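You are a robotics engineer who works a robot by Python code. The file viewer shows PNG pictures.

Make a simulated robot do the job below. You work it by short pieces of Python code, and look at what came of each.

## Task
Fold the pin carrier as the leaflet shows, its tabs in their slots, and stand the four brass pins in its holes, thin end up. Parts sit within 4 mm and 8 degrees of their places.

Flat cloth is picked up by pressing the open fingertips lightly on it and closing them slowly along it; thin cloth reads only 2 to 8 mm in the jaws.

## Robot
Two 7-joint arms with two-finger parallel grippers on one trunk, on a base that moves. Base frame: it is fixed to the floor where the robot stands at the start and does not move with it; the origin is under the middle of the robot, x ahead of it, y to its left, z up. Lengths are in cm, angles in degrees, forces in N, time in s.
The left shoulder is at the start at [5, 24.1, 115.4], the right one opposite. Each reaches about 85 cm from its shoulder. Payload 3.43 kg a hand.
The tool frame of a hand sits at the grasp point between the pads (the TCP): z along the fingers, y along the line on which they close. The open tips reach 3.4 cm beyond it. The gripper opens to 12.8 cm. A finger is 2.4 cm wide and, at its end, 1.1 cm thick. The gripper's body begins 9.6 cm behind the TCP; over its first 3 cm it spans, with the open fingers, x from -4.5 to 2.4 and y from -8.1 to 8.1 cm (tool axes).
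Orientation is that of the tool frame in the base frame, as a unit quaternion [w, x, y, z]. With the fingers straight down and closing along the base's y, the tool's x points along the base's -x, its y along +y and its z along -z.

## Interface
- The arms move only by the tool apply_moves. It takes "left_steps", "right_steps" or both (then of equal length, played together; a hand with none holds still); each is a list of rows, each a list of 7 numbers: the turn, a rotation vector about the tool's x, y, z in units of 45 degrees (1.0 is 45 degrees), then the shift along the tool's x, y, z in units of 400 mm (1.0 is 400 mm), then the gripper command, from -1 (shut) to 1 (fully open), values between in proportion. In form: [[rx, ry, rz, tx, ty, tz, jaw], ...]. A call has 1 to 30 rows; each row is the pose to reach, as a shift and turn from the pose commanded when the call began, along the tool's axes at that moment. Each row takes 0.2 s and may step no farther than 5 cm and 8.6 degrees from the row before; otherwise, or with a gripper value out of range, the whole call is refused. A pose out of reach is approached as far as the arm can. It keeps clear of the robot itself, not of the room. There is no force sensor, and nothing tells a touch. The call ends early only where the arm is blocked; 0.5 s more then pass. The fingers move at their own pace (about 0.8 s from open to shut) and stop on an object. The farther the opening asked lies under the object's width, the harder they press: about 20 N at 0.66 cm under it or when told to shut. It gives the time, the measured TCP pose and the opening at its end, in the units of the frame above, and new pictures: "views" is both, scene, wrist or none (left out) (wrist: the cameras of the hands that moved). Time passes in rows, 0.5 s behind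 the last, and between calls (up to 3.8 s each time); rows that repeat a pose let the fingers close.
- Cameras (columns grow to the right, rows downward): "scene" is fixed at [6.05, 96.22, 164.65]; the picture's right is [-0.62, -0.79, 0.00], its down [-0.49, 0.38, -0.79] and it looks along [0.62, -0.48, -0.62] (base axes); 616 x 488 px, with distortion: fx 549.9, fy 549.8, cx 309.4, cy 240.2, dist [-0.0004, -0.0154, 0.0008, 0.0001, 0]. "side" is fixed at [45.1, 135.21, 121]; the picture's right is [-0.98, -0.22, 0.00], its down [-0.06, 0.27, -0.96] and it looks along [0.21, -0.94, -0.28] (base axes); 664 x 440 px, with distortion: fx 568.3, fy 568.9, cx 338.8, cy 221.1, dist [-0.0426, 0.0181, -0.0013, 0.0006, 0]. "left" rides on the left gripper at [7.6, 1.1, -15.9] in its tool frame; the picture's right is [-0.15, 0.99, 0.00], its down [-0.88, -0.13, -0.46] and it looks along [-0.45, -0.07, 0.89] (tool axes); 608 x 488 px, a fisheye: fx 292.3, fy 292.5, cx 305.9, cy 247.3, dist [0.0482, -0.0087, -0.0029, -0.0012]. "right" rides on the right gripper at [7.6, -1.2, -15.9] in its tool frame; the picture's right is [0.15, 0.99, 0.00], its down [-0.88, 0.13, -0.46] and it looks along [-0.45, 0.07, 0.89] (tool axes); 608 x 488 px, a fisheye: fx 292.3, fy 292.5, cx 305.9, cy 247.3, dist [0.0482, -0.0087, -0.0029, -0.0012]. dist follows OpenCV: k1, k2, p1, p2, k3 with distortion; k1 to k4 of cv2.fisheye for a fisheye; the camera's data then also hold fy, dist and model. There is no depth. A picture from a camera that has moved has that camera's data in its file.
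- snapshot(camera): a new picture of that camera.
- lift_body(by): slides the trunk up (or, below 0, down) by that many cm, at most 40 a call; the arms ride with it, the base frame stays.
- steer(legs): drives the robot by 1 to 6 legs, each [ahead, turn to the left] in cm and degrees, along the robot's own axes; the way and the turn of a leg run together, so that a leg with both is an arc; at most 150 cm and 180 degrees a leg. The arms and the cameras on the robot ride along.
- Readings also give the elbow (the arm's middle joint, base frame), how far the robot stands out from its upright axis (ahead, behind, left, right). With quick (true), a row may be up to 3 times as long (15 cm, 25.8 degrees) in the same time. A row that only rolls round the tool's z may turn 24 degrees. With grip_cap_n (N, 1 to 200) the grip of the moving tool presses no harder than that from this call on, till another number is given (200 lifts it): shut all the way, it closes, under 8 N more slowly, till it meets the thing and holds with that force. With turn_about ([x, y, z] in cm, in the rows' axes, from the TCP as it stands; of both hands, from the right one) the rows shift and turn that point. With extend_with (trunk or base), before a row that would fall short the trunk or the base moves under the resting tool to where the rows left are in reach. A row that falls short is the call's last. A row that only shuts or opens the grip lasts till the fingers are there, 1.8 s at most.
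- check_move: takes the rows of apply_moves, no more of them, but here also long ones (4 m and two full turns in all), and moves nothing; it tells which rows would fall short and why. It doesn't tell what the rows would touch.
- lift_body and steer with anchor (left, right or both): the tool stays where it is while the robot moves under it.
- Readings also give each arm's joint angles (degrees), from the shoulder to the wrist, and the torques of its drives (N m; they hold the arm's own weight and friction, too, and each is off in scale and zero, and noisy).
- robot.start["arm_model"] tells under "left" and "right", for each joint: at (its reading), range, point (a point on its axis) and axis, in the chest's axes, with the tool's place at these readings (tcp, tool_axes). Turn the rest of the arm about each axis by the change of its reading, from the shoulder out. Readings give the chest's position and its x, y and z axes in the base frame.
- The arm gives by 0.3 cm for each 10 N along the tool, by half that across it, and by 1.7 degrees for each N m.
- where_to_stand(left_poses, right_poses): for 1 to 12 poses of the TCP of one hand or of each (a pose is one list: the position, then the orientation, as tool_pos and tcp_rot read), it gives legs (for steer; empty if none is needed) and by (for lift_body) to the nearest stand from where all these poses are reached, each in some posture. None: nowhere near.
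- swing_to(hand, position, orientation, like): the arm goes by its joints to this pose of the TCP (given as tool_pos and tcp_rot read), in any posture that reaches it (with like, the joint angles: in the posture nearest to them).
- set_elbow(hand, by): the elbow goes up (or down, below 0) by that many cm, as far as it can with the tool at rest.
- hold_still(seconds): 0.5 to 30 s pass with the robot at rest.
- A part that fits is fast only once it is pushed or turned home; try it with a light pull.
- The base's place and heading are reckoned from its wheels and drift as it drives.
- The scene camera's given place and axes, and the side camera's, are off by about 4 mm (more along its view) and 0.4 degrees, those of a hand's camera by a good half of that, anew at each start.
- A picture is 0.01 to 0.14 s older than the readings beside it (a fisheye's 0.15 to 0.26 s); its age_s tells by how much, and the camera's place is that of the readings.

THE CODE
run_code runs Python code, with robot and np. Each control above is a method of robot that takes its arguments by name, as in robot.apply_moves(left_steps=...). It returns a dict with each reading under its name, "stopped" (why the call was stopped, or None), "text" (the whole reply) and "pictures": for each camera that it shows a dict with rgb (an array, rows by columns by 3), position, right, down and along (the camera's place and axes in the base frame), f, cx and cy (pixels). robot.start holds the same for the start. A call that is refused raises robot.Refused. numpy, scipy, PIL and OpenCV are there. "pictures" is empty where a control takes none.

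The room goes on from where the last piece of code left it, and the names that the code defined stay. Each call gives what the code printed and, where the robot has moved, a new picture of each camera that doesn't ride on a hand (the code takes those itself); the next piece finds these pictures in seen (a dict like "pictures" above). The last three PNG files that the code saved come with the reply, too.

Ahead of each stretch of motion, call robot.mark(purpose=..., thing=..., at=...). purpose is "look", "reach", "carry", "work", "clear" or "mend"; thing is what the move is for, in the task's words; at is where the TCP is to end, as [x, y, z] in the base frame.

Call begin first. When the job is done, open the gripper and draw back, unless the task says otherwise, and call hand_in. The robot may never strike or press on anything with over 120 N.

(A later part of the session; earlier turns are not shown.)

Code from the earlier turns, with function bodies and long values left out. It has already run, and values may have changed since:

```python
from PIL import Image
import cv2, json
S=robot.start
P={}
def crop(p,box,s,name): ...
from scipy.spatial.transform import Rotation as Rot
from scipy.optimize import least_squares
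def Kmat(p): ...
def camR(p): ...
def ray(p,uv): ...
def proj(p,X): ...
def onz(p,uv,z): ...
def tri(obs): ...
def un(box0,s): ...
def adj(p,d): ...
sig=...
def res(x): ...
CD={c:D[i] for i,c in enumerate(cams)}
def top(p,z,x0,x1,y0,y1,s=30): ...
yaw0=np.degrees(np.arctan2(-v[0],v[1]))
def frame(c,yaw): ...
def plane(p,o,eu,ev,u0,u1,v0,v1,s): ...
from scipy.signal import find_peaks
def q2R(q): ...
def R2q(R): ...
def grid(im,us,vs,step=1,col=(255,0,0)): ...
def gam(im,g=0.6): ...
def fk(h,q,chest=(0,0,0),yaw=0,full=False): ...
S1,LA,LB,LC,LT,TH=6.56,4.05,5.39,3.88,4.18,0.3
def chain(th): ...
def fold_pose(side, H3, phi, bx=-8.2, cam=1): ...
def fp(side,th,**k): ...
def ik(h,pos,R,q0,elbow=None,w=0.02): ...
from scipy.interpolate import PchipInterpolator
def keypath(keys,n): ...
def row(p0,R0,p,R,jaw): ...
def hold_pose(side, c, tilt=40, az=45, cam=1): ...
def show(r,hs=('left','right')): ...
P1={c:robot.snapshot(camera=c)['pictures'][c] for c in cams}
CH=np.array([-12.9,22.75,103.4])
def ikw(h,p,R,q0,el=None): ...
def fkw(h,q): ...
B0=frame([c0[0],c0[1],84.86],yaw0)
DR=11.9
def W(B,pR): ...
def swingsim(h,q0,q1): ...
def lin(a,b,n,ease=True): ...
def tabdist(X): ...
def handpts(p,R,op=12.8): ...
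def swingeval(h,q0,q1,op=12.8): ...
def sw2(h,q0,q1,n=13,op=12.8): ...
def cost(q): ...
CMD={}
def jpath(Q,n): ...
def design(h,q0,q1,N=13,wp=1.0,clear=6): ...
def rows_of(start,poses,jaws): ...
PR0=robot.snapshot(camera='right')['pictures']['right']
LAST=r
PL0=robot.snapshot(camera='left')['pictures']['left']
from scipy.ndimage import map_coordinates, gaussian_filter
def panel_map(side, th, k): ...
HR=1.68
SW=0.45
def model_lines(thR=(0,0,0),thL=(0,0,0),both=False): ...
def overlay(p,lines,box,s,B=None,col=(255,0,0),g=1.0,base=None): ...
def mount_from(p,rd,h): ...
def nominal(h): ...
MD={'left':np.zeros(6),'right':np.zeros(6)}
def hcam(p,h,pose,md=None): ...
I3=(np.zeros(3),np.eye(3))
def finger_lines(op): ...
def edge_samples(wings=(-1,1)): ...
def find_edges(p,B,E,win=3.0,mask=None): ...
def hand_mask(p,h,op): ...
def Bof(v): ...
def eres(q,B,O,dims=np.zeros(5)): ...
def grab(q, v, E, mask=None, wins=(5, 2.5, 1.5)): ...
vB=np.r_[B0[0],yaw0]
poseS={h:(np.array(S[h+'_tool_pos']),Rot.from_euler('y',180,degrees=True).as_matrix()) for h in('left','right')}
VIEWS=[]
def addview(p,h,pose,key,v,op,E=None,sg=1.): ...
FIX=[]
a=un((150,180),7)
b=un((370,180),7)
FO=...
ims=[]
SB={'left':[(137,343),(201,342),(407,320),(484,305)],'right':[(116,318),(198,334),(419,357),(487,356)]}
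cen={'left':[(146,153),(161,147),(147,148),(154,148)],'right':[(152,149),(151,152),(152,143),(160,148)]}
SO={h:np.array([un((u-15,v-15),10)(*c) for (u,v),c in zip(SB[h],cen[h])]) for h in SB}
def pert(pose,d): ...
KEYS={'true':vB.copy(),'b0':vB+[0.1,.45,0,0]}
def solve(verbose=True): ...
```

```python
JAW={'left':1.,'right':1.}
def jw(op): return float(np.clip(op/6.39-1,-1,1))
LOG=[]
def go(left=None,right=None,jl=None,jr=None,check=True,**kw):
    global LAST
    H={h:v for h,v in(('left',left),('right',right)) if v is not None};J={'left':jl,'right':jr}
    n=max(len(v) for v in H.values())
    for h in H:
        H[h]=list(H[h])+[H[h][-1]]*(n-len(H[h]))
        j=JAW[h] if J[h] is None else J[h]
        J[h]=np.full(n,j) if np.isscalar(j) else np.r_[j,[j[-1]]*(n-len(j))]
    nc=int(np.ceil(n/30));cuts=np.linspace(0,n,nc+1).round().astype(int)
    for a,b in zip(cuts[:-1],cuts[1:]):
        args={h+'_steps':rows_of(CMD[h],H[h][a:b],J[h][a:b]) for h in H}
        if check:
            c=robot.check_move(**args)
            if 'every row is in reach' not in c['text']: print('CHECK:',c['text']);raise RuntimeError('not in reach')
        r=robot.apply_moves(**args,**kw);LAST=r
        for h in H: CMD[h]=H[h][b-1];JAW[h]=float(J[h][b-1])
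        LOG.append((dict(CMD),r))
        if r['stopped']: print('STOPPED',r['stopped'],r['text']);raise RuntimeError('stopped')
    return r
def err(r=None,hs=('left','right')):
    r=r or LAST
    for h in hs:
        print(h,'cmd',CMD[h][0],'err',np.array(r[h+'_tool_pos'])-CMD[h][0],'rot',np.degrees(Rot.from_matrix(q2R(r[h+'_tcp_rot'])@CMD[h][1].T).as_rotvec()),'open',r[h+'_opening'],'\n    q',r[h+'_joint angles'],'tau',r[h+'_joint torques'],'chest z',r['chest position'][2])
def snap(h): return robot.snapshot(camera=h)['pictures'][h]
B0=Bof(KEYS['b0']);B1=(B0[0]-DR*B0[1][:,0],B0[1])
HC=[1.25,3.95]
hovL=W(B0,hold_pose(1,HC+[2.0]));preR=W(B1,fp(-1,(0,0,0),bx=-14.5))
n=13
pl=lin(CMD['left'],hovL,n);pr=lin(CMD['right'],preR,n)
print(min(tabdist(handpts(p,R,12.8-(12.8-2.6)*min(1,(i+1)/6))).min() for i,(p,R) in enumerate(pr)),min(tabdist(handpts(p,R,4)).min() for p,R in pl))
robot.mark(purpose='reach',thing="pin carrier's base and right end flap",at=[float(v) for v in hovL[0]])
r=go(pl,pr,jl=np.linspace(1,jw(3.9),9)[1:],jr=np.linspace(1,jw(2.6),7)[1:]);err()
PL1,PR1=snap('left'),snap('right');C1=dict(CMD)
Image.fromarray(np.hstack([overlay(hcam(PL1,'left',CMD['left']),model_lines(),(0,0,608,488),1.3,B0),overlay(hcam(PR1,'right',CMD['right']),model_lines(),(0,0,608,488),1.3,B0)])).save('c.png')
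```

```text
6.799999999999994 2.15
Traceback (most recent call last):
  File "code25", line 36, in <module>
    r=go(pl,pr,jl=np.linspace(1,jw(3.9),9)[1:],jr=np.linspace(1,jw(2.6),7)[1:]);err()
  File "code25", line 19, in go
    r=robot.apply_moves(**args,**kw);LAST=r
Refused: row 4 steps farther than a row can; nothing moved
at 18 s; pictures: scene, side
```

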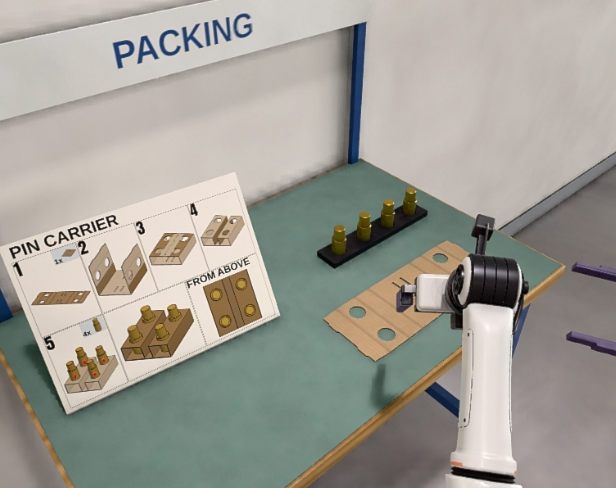

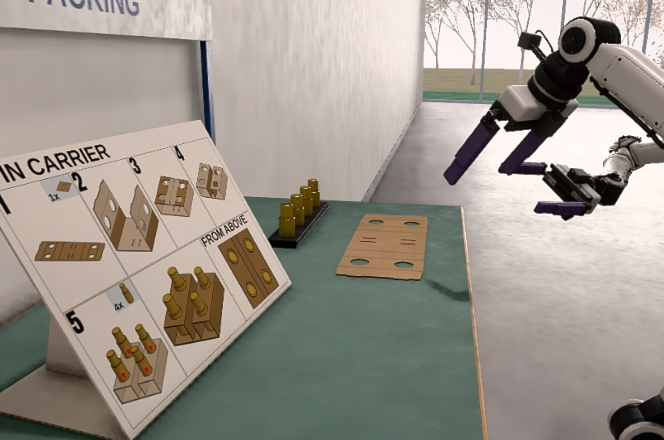

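```python
def ang(R1,R2): return np.degrees(Rot.from_matrix(R1.T@R2).magnitude())
def nrows(a,b,v=4.5,w=8.0): return int(max(2,np.ceil(1.33*max(np.linalg.norm(a[0]-b[0])/v,ang(a[1],b[1])/w))))
n=max(nrows(CMD['left'],hovL),nrows(CMD['right'],preR));print(n)
pl=lin(CMD['left'],hovL,n);pr=lin(CMD['right'],preR,n)
r=go(pl,pr,jl=np.linspace(1,jw(3.9),9)[1:],jr=np.linspace(1,jw(2.6),7)[1:]);err()
PL1,PR1=snap('left'),snap('right');C1=dict(CMD)
Image.fromarray(np.hstack([overlay(hcam(PL1,'left',CMD['left']),model_lines(),(0,0,608,488),1.3,B0),overlay(hcam(PR1,'right',CMD['right']),model_lines(),(0,0,608,488),1.3,B0)])).save('c.png')
```

```text
20
left cmd [60.42 31.33 90.23] err [ 0.   -0.02  0.04] rot [-0.27  0.01  0.03] open 3.97 
    q [88.1, 9.6, -69.1, 39.0, -94.4, 63.3, -19.7] tau [16.57, 1.11, 4.11, 2.27, 0.02, -0.68, 0.08] chest z 103.3
right cmd [34.84  7.13 84.86] err [-0.17 -0.01  0.  ] rot [ 0.18 -0.17  0.07] open 2.63 
    q [13.2, 46.4, -56.1, 136.0, -50.2, -68.9, 170.1] tau [8.0, 4.25, 5.13, 6.64, -1.5, 0.3, 0.14] chest z 103.3
at 23 s; pictures: scene, side, c.png
```

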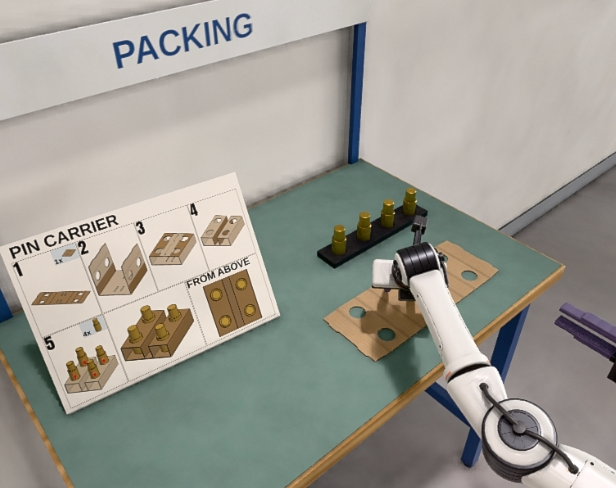

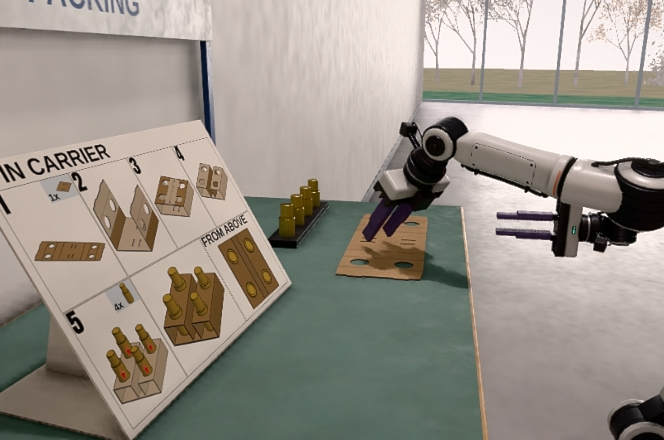

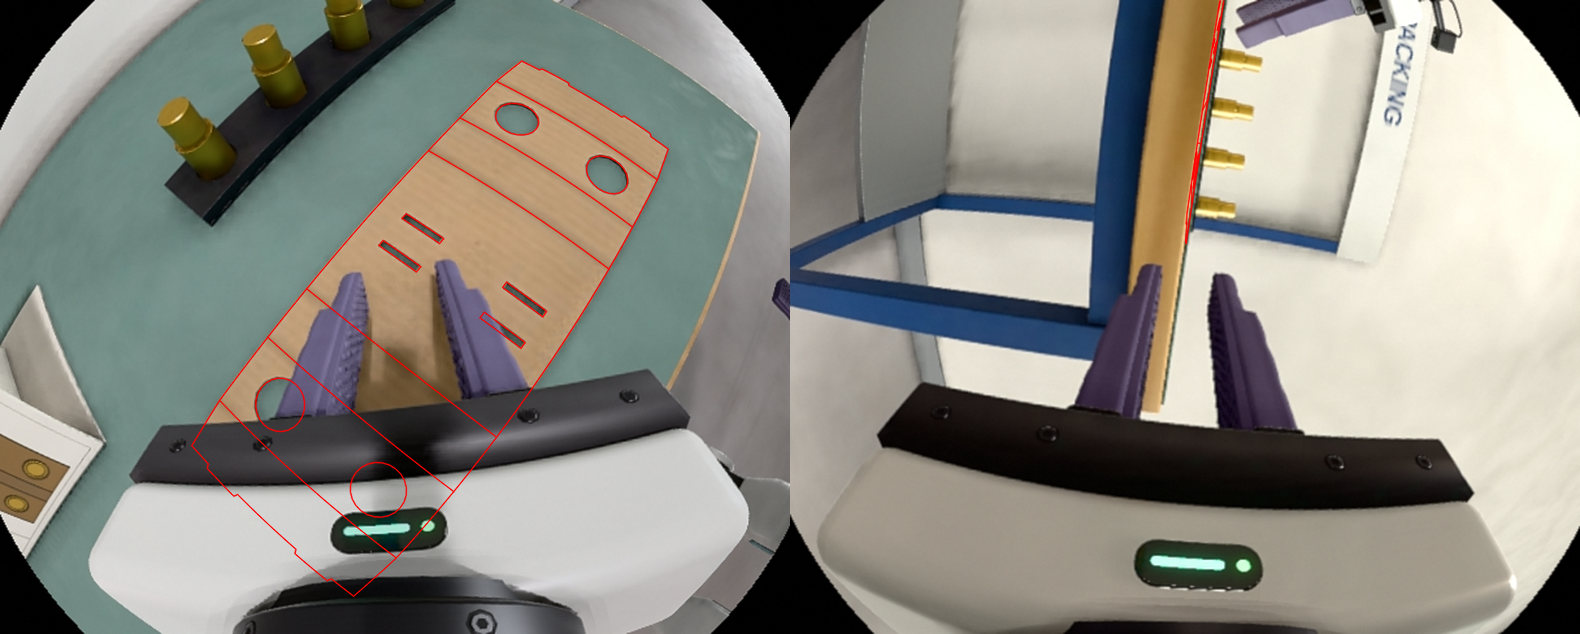

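```python
addview(PL1,'left',CMD['left'],'b0',KEYS['b0'],4.0)
o=solve()
B0=Bof(KEYS['b0'])
qr=hcam(PR1,'right',CMD['right']);ql=hcam(PL1,'left',CMD['left'])
im,us,vs=plane(qr,B0[0]+B0[1]@[-16.0,0,0],-B0[1][:,1],-B0[1][:,2],4,22,-2,5,80)
Image.fromarray(grid(im,us,vs)).save('a.png')
im,us,vs=plane(ql,B0[0]+B0[1]@[0,0,-.15],-B0[1][:,1],-B0[1][:,0],-8,24,-9,19,40)
Image.fromarray(grid(im,us,vs)).save('b.png')
im,us,vs=plane(ql,B0[0]+B0[1]@[0,0,.15],-B0[1][:,1],-B0[1][:,0],-3,22,-8,8,55)
Image.fromarray(im).save('c.png')
for sel in(np.abs(vs+4)<1,np.abs(vs-4)<1,np.abs(vs+6.6)<.4,np.abs(vs)<1.5):
    pr=im[sel].astype(float).mean(0)[:,0];pk,_=find_peaks(-pr,prominence=6);d=np.gradient(gaussian_filter(pr,2));pe,_=find_peaks(abs(d),height=1.5,distance=6);print(us[pk],'edges',us[pe])
```

```text
left b0 130 [-0.13 -0.03  0.12  0.03 -0.33 -0.04] 0.25
cost 37.625862776054824
left [-0.18  0.02 -0.23  0.02  0.01 -0.07] +- [0.03 0.04 0.1  0.08 0.08 0.06]
right [ 0.2  -0.2   0.45  0.05  0.19 -0.13] +- [0.03 0.04 0.09 0.1  0.08 0.06]
scene [-0.12 -0.16 -0.25 -0.48  0.13  0.06] +- [0.23 0.25 0.26 0.13 0.12 0.14]
side [-0.08  0.15  0.03  0.14  0.11  0.1 ] +- [0.23 0.18 0.3  0.09 0.11 0.19]
fin [1.13 3.35 6.4 ] +- [0.01 0.06 0.03]
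scr [  2.25 -10.33   2.89   5.27] +- [0.1  0.13 0.05 0.1 ]
z [84.89] +- [0.1]
dims [-0.   -0.05 -0.05 -0.05 -0.03] +- [0.01 0.03 0.03 0.01 0.01]
k [60.01 26.1   2.93 60.31 26.48  2.88] +- [0.09 0.07 0.1  0.06 0.05 0.1 ]
v [[ 0.    0.    0.04 -0.05 -0.08  0.02]
 [-0.01 -0.01 -0.    0.02 -0.03  0.02]
 [-0.02  0.01  0.02 -0.01 -0.05  0.02]
 [ 0.02 -0.01 -0.04 -0.02  0.05 -0.02]]
[-1.06 -0.21  1.35  6.63 10.65 14.81 16.06] edges [-1.46 -0.95  0.97  1.3   1.46 11.65 15.01 20.17]
[-1.06  1.37  4.43  6.63 10.61 14.77 16.06] edges [-1.45 -0.95  0.97  1.3   1.46 11.63 14.54 14.66 14.97 20.14]
[-0.23  6.63 10.63 14.3  16.06] edges [19.86]
[-1.19  6.63 10.63 16.06] edges [-0.12  0.48 19.85]
at 23 s; pictures: a.png, b.png, c.png
```

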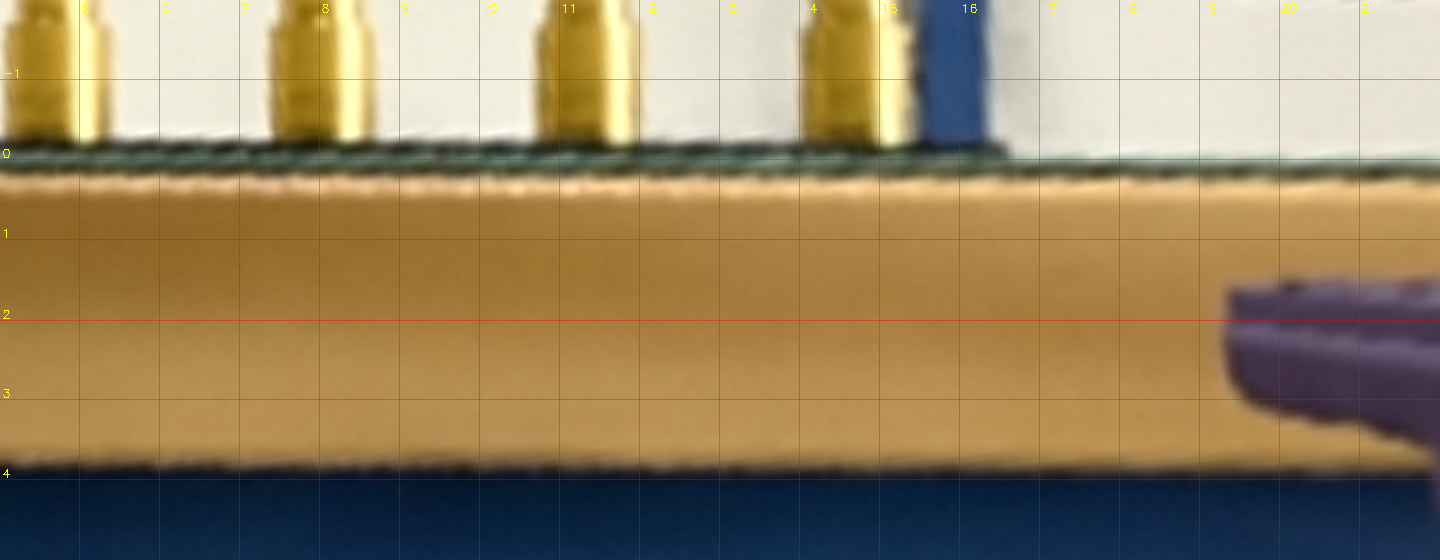

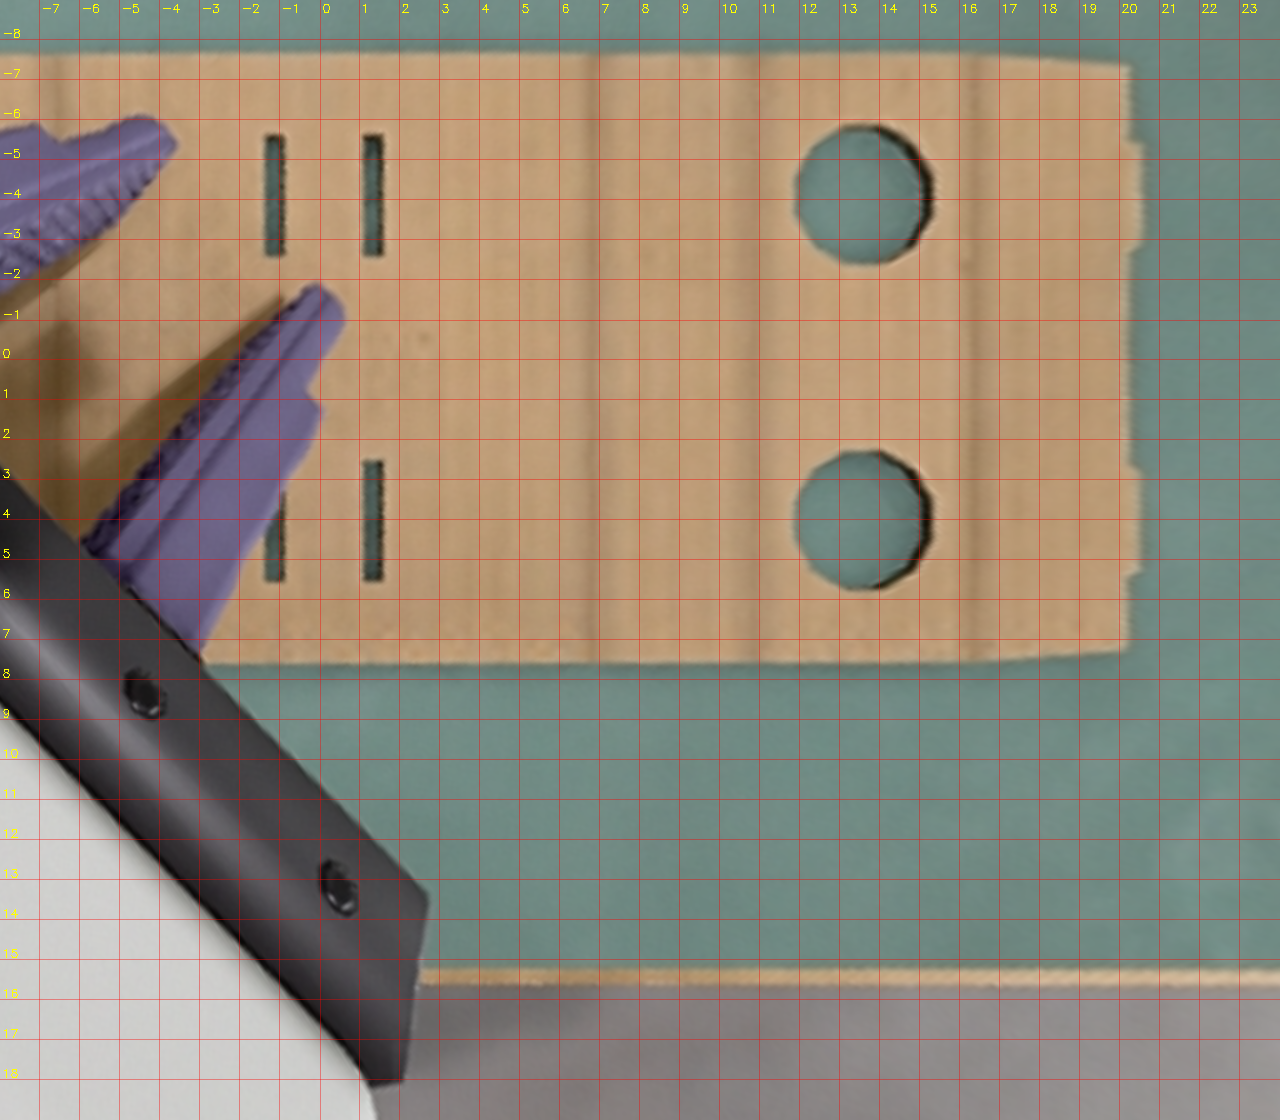

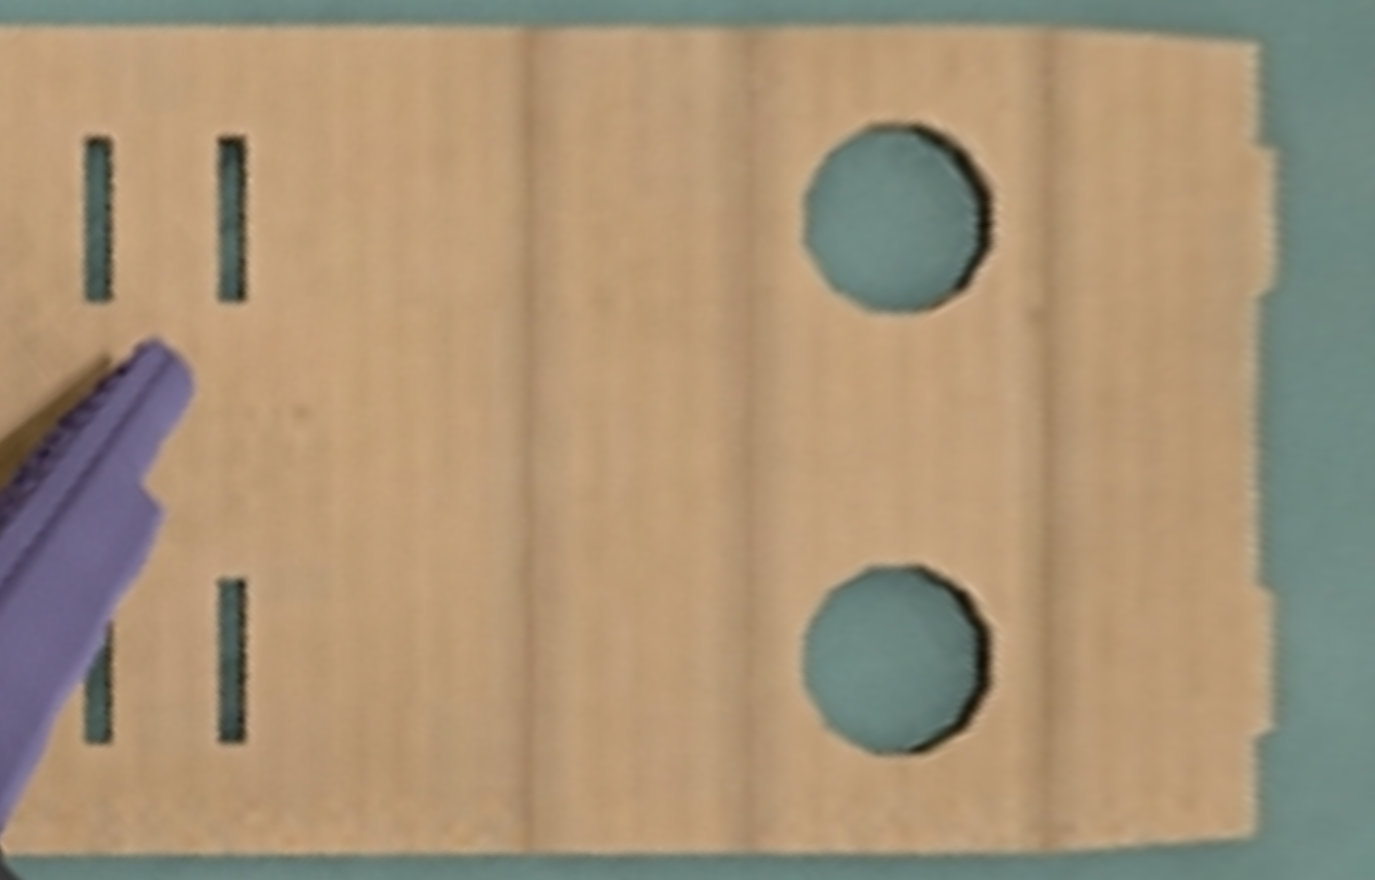

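```python
S1,LA,LB,LC,LT,SW,HR=6.6,4.0,5.4,3.85,4.15,0.5,1.72
DR=11.3;B1=(B0[0]-DR*B0[1][:,0],B0[1])
tau_free=np.array(LAST['left_joint torques'])
def jac(h,q):
    q=np.array(q,float);J=np.zeros((6,7));p,R,_=fkw(h,q)
    for i in range(7):
        d=np.zeros(7);d[i]=.1;p2,R2,_=fkw(h,q+d);J[:3,i]=(p2-p)/100/np.radians(.1);J[3:,i]=Rot.from_matrix(R2@R.T).as_rotvec()/np.radians(.1)
    return J
def force(h,r,tau0):
    J=jac(h,r[h+'_joint angles']);dt=np.array(r[h+'_joint torques'])-tau0;w=1/np.array([1,1,.7,.5,.2,.2,.2])
    return np.linalg.lstsq(J[:3].T*w[:,None],dt*w,rcond=None)[0]
prs=W(B0,hold_pose(1,HC+[-0.18]))
robot.mark(purpose='reach',thing="pin carrier's base",at=[float(v) for v in prs[0]])
r=go(left=lin(CMD['left'],prs,5));err(hs=['left']);print('F',force('left',r,tau_free))
PL2=snap('left')
Image.fromarray(overlay(hcam(PL2,'left',CMD['left']),model_lines(),(180,20,560,340),3.2,B0)).save('c.png')
```

```text
left cmd [60.42 31.34 88.08] err [-0.09 -0.01  0.48] rot [-0.36 -0.23 -0.01] open 3.96 
    q [86.4, 10.1, -69.5, 40.0, -94.9, 61.4, -19.6] tau [12.08, 0.41, 2.67, 1.85, -0.21, -0.09, 0.1] chest z 103.22
F [ 1.48 -1.41 -6.42]
at 24 s; pictures: scene, side, c.png
```

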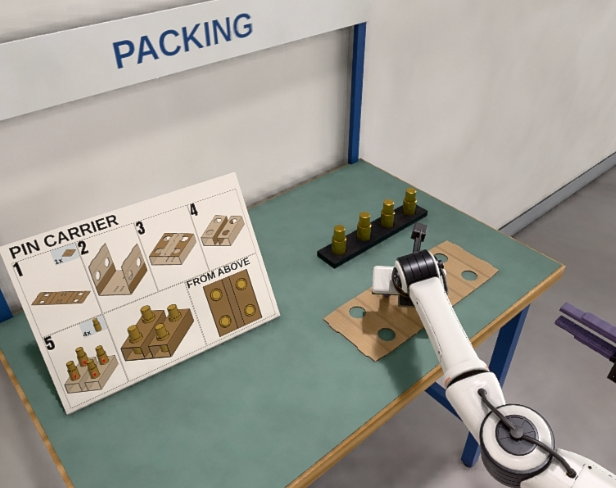

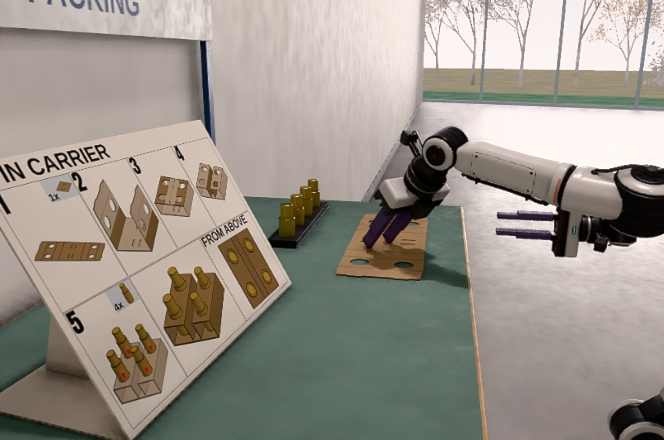

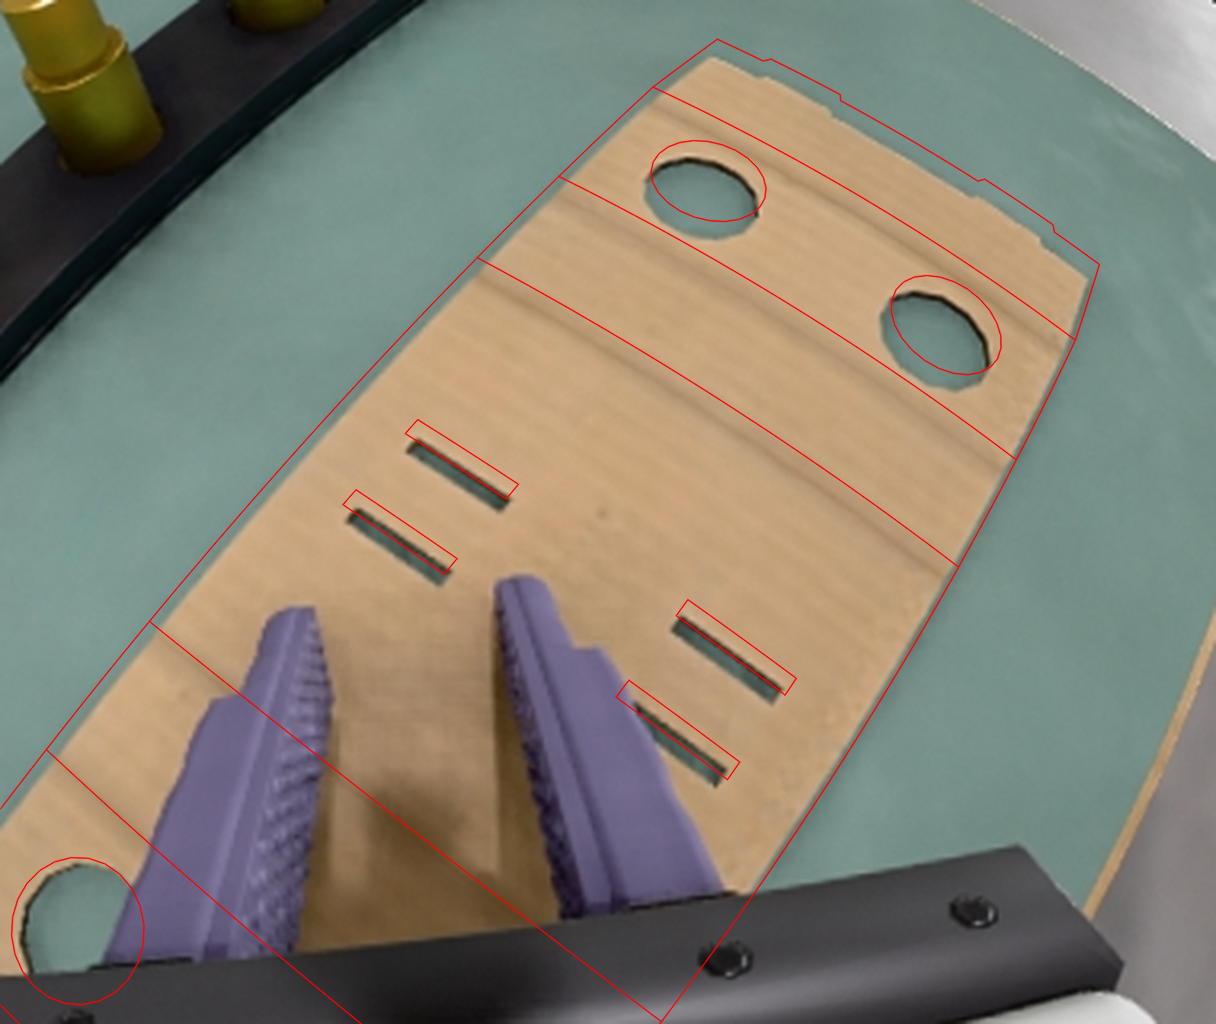

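```python
def tool_in_blank(p,h,guess,op,E=None,wins=(7,4,2.5,1.5)):
    # guess: tool pose in the blank frame; returns refined tool pose in the blank frame
    E=edge_samples() if E is None else E;m=hand_mask(p,h,op);d=np.zeros(6)
    for w in wins:
        O=find_edges(hcam(p,h,pert(guess,d)),I3,E if w<3 else E[E[:,4]!=4],w,m)
        d=least_squares(lambda d:np.r_[eres(hcam(p,h,pert(guess,d)),I3,O),d*.2],d,loss='soft_l1',f_scale=.4).x
    e=eres(hcam(p,h,pert(guess,d)),I3,O)
    return pert(guess,d),d,len(O),np.median(np.abs(e))
def inv(B,pR): return B[1].T@(pR[0]-B[0]),B[1].T@pR[1]
def meas(h,r=None): r=r or LAST; return np.array(r[h+'_tool_pos']),q2R(r[h+'_tcp_rot'])
g0,d,n,e=tool_in_blank(PL2,'left',inv(B0,meas('left')),4.0);print(g0[0],d,n,e,'corner',g0[0]+g0[1]@[-1.13,0,3.35])
ex=B0[1][:,0]
endL=(prs[0]-DR*ex,prs[1]);mid=(prs[0]-3*ex,prs[1])
robot.mark(purpose='work',thing='pin carrier blank, slid to the table edge',at=[float(v) for v in endL[0]])
r=go(left=lin(CMD['left'],mid,4));err(hs=['left']);print('F',force('left',r,tau_free))
p=snap('left');g1,d,n,e=tool_in_blank(p,'left',g0,4.0);print(g1[0],d,n,e)
if np.linalg.norm(d[:2])<.3 and e<.3:
    r=go(left=lin(CMD['left'],endL,8));err();print('F',force('left',r,tau_free))
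    p=snap('left');g1,d,n,e=tool_in_blank(p,'left',g1,4.0);print(g1[0],d,n,e)
PL3=p;PR3=snap('right')
Image.fromarray(np.hstack([overlay(hcam(p,'left',g1),model_lines(),(0,0,608,488),1.3),overlay(hcam(PR3,'right',CMD['right']),model_lines(),(0,0,608,488),1.3,B1)])).save('c.png')
```

```text
[0.37 4.71 3.82] [ 0.11 -0.14  0.14  0.25  0.3  -0.1 ] 134 0.09854866456574848 corner [1.28 3.79 0.52]
left cmd [57.42 31.19 88.08] err [ 0.36 -0.02  0.58] rot [-0.42 -0.59  0.13] open 3.9 
    q [84.6, 17.4, -71.1, 55.9, -97.7, 60.9, -9.8] tau [10.31, 0.14, 2.7, 2.39, 0.43, 1.1, 0.07] chest z 103.21
F [-4.86 -0.09 -6.48]
[-1.51  4.8   3.83] [-1.88  0.09  0.01 -0.3  -0.47 -0.24] 74 0.08591347113641662
at 25 s; pictures: scene, side, c.png
```

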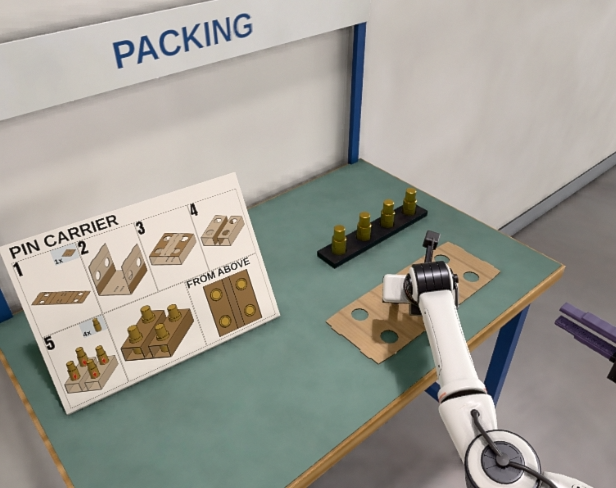

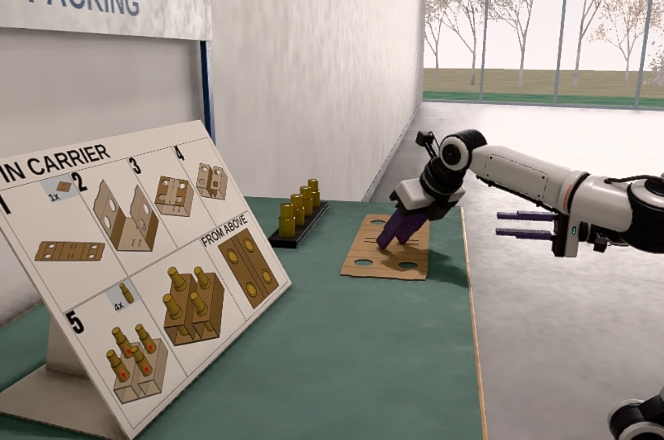

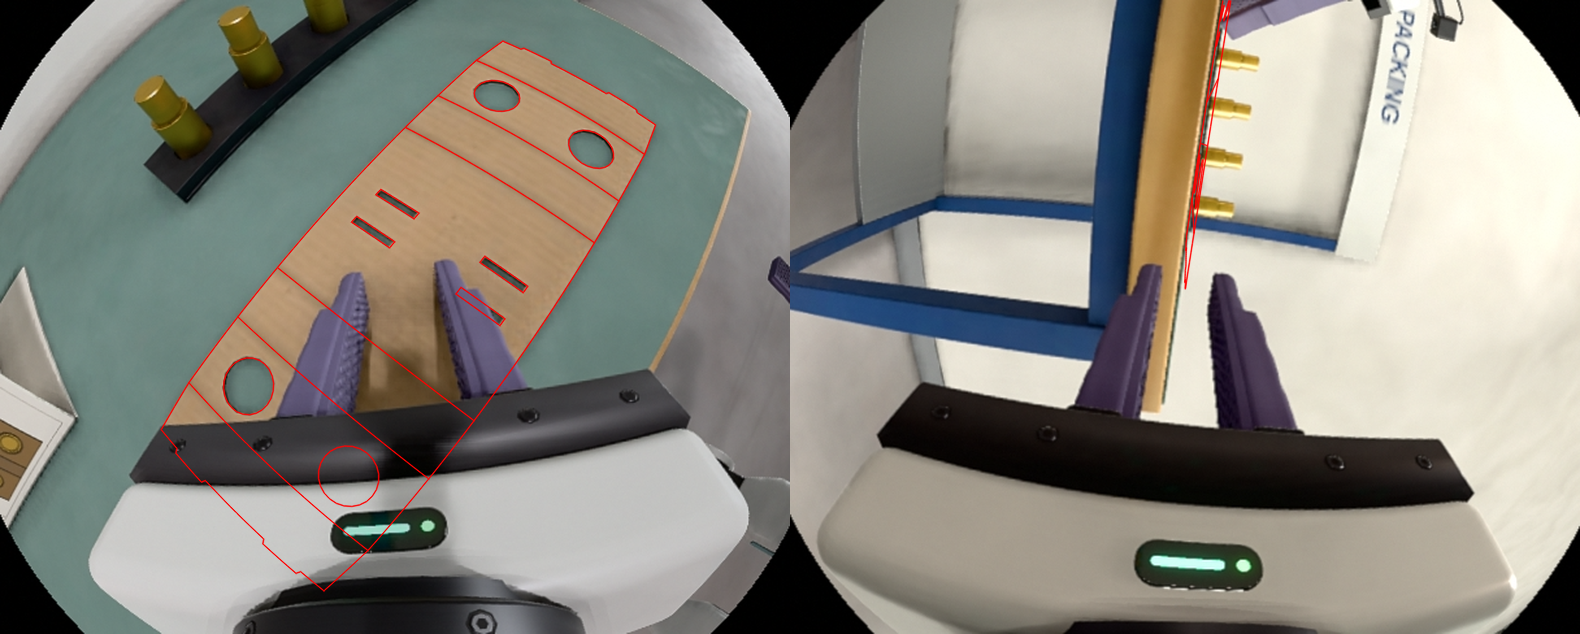

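```python
def blank_from(h,g,pose):
    R=pose[1]@g[1].T;yaw=np.degrees(np.arctan2(R[1,0],R[0,0]));Rz=frame([0,0,0],yaw)[1]
    return np.r_[pose[0]-Rz@g[0],yaw]
v=blank_from('left',g1,meas('left'));print(v,KEYS['b0'])
# scene camera check of the shift
def fixed_fit(c,v,E=None,p=None):
    q=adj(p or seen[c],CD[c]);v=np.array(v,float);E=edge_samples() if E is None else E
    for w in(3.5,2.5,1.5):
        O=find_edges(q,Bof(v),E if w<3 else E[E[:,4]!=4],w)
        d=least_squares(lambda d:eres(q,Bof(v+[d[0],d[1],0,d[2]]),O),np.zeros(3),loss='cauchy',f_scale=.4).x;v+=[d[0],d[1],0,d[2]]
    return v,len(O)
ODO=KEYS['b0']-KEYS['true']
vs_,n=fixed_fit('scene',v-ODO-[0,0,v[2]-84.89,0]);print(vs_+ODO,n)
Bc=Bof(vs_+ODO)
pull=lambda bx,z,B=B0:W(B,hold_pose(1,[bx,3.5,z],tilt=55,az=0))
bxc=inv(B0,Bc)[0][0];print(bxc)
def spline(keys,n,ts=None,ease=.65):
    from scipy.spatial.transform import RotationSpline
    ps=np.array([k[0] for k in keys]);Rs=Rot.from_matrix([k[1] for k in keys])
    if ts is None: ts=np.r_[0,np.cumsum([max(np.linalg.norm(ps[i+1]-ps[i]),ang(keys[i][1],keys[i+1][1])*.55,.3) for i in range(len(keys)-1)])]
    ts=np.array(ts,float)/ts[-1];s=np.arange(1,n+1)/n;s=np.clip(s*(1-ease)+ease*(s*s*(3-2*s)),0,1)
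    rv=[np.zeros(3)]
    for k in keys[1:]:
        a=Rot.from_matrix(keys[0][1].T@k[1]).as_rotvec();m=np.linalg.norm(a)
        rv.append(min([a] if m<1e-6 else [a*(1+2*np.pi*j/m) for j in(-1,0,1)],key=lambda b:np.linalg.norm(b-rv[-1])))
    pp=PchipInterpolator(ts,ps)(s);rr_=PchipInterpolator(ts,np.array(rv))(s)
    return [(pp[i],keys[0][1]@Rot.from_rotvec(rr_[i]).as_matrix()) for i in range(n)]
def auto(keys,v=4.5,w=8.0,nmin=3,**k):
    for n in range(nmin,200):
        P_=spline(keys,n,**k);Q_=[keys[0]]+P_
        if max(max(np.linalg.norm(a[0]-b[0])/v,ang(a[1],b[1])/w) for a,b in zip(Q_[:-1],Q_[1:]))<=1:return P_
up=(CMD['left'][0]+[0.5,0,2.2],CMD['left'][1])
path=auto([CMD['left'],up,pull(bxc+8.2,2.0),pull(bxc+8.9,-0.2)],v=2.5,w=7)
print(len(path),[round(float((handpts(p,R,12.8)[:,2]).min()-84.74),1) for p,R in path])
robot.mark(purpose='mend',thing="pin carrier blank's far edge",at=[float(a) for a in path[-1][0]])
r=go(left=path,jl=np.r_[JAW['left'],JAW['left'],np.linspace(JAW['left'],1,6)[1:]]);err(hs=['left']);print('F',force('left',r,tau_free))
p=snap('left');PL4=p;Image.fromarray(overlay(hcam(p,'left',meas('left')),model_lines(),(0,0,608,488),2,Bc)).save('c.png')
```

```text
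[59.57 26.47 84.83  3.36] [60.31 26.48 84.89  2.88]
[59.67 26.5  84.89  3.46] 125
-0.6328693980987575
16 [1.1, 2.2, 2.2, 2.1, 2.1, 2.1, 2.1, 2.1, 2.1, 2.2, 2.2, 2.2, 2.2, 2.1, 1.0, -0.1]
left cmd [66.29 30.29 87.62] err [-0.11  0.02  0.32] rot [-0.04 -0.18 -0.06] open 12.76 
    q [85.7, -1.8, -83.6, 38.3, -140.0, 51.4, 54.9] tau [13.34, 0.36, 2.99, 1.27, -0.26, -0.54, 0.07] chest z 103.22
F [ 5.21  0.2  -4.15]
at 29 s; pictures: scene, side, c.png
```

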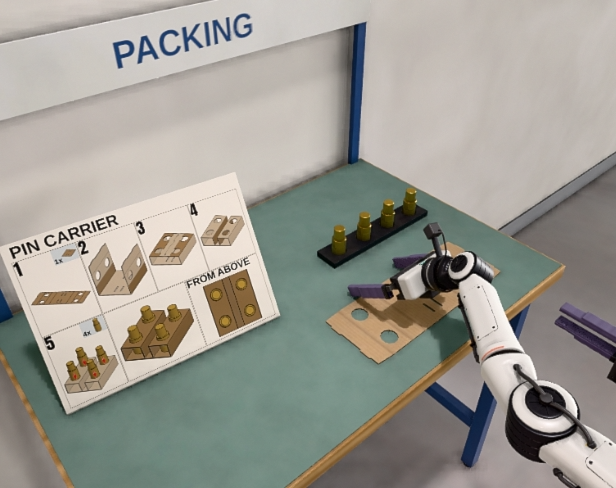

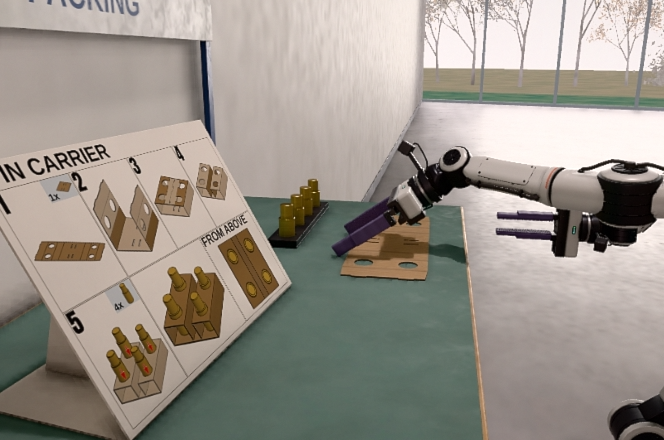

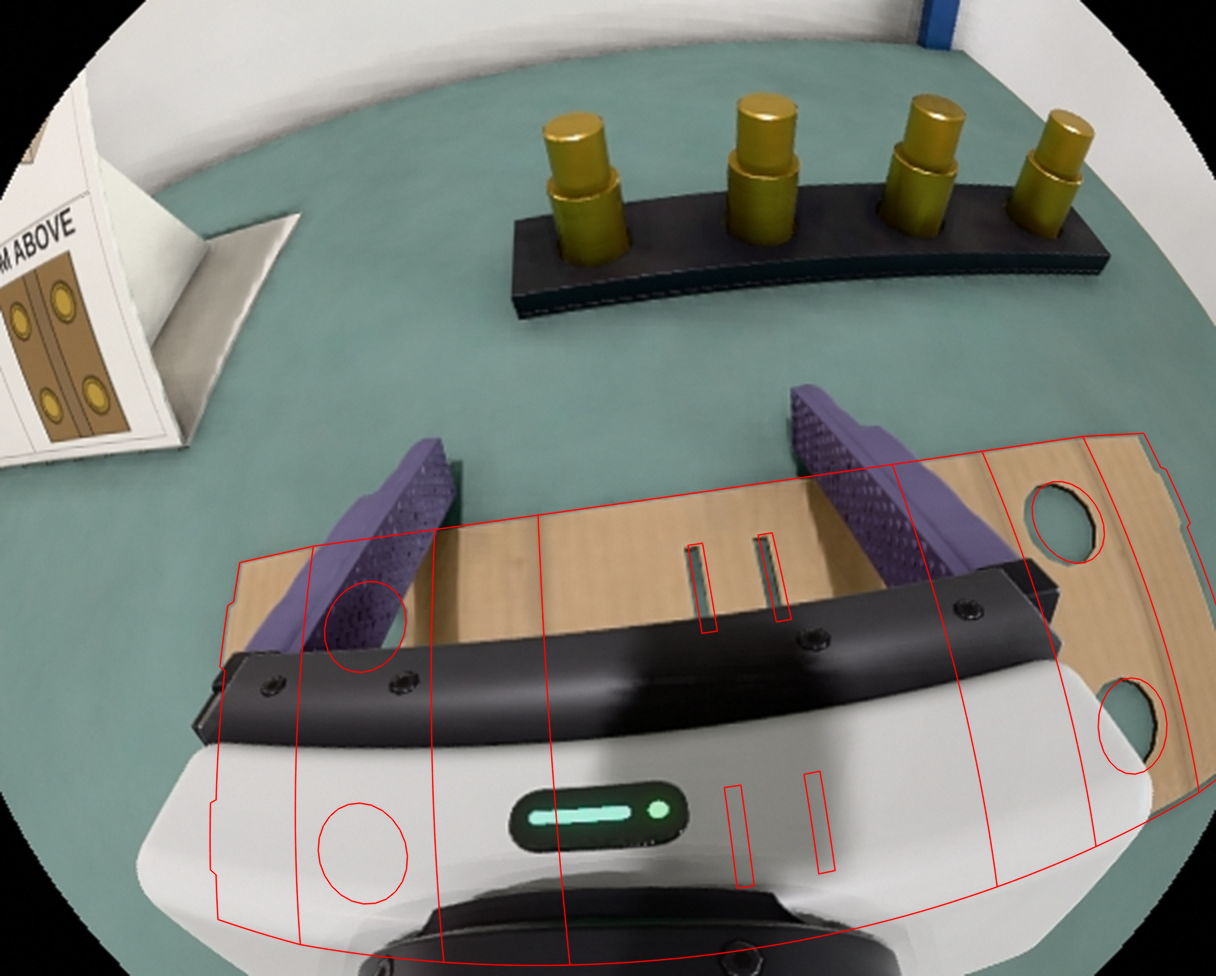

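```python
tgt=pull(-3.6,-0.08)
robot.mark(purpose='work',thing='pin carrier blank, slid to the table edge',at=[float(a) for a in tgt[0]])
r=go(left=lin(CMD['left'],tgt,11));err();print('F',force('left',r,tau_free))
p=snap('left');PL5=p;PR5=snap('right');M5=meas('left')
Image.fromarray(np.hstack([overlay(hcam(p,'left',meas('left')),model_lines(),(0,0,608,488),1.3,B1),overlay(hcam(PR5,'right',CMD['right']),model_lines(),(0,0,608,488),1.3,B1)])).save('c.png')
```

```text
left cmd [54.44 29.69 87.74] err [-0.    0.04  0.56] rot [ 0.02 -0.69 -0.17] open 12.77 
    q [84.4, 15.8, -86.7, 84.2, -148.8, 72.6, 76.1] tau [10.68, 0.18, 4.62, 0.61, 0.47, 0.15, 0.05] chest z 103.82
right cmd [34.84  7.13 84.86] err [-0.1   0.12  0.14] rot [ 0.06 -0.06  0.07] open 2.63 
    q [12.6, 46.3, -56.3, 135.2, -51.2, -68.4, 171.0] tau [8.58, 4.45, 5.47, 7.5, -1.25, 0.14, 0.13] chest z 103.82
F [ 1.19  1.99 -4.62]
at 31 s; pictures: scene, side, c.png
```

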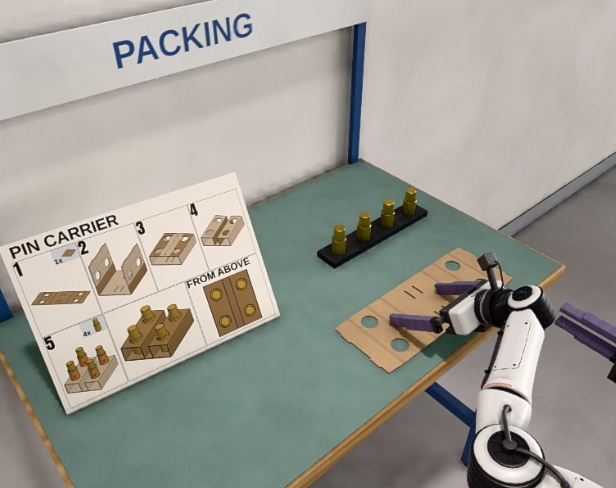

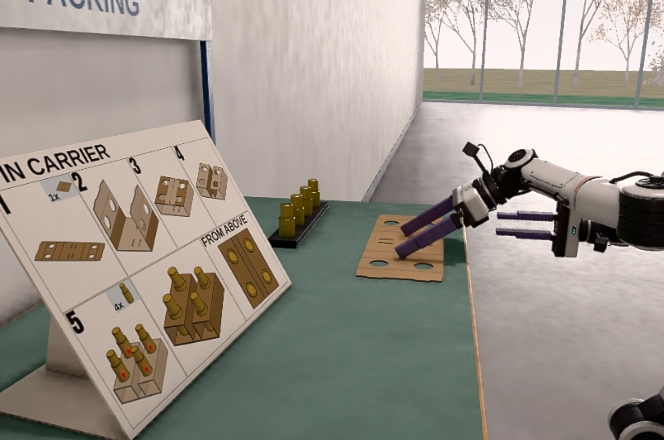

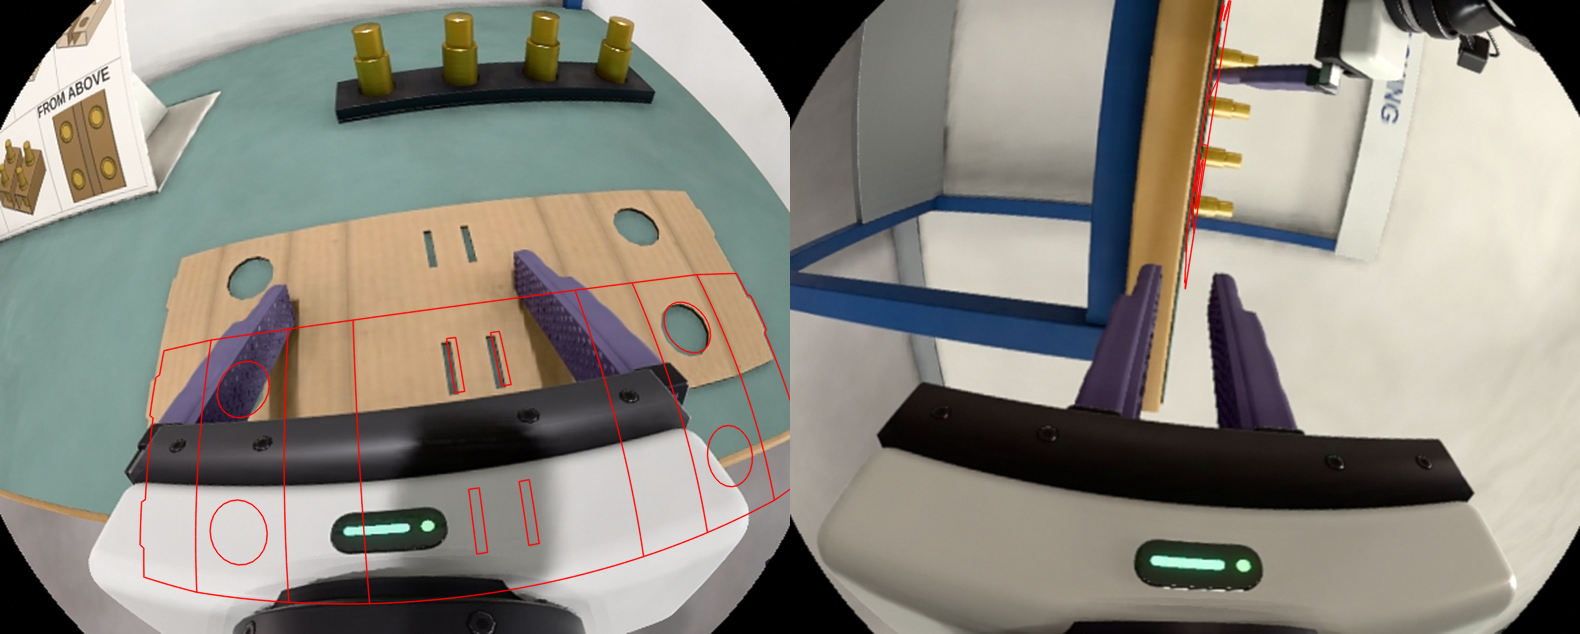

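```python
Bg=(B0[0]-3.5*ex,B0[1])
g,d,n,e=tool_in_blank(PL5,'left',inv(Bg,M5),12.8);print(g[0],d,n,e,'corner',g[0]+g[1]@[-1.2,0,3.4])
v=blank_from('left',g,M5);print(v)
vs_,n=fixed_fit('scene',np.r_[v[:2],84.89,v[3]]-ODO);print(vs_+ODO,n)
Bc=Bof(vs_+ODO);bxc=inv(B0,Bc)[0];print(bxc)
CH[2]=103.8
pull=lambda bx,z,t,by=5.:W(B0,hold_pose(1,[bx,by,z],tilt=t,az=0))
for t in(45,42,39,36):
    tg=pull(bxc[0]+8.4,-0.4,t);q,e=ikw('left',*tg,LAST['left_joint angles'])
    c=robot.check_move(left_steps=rows_of(CMD['left'],lin(CMD['left'],tg,5),1));print(t,q.round(0),round(e,2),c['text'])
Image.fromarray(overlay(hcam(PL5,'left',g),model_lines(),(100,100,608,350),3)).save('c.png')
```

```text
[-2.2   3.22  3.32] [-0.   -0.32 -0.09  0.07  0.17 -0.03] 137 0.09905265993099396 corner [-0.08  3.22  0.41]
[56.8  26.62 84.98  2.91]
[56.77 26.38 84.89  2.93] 143
[-3.54  0.08  0.  ]
45 [  86.    1.  -79.   43. -132.   62.   47.] 0.0 every row is in reach
42 [  87.   -2.  -76.   36. -130.   63.   42.] 0.0 every row is in reach
39 [  88.   -6.  -73.   26. -128.   63.   35.] 0.0 every row is in reach
36 [  92.  -15.  -66.    8. -127.   61.   25.] 0.28 every row is in reach
at 31 s; pictures: scene, side, c.png
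```

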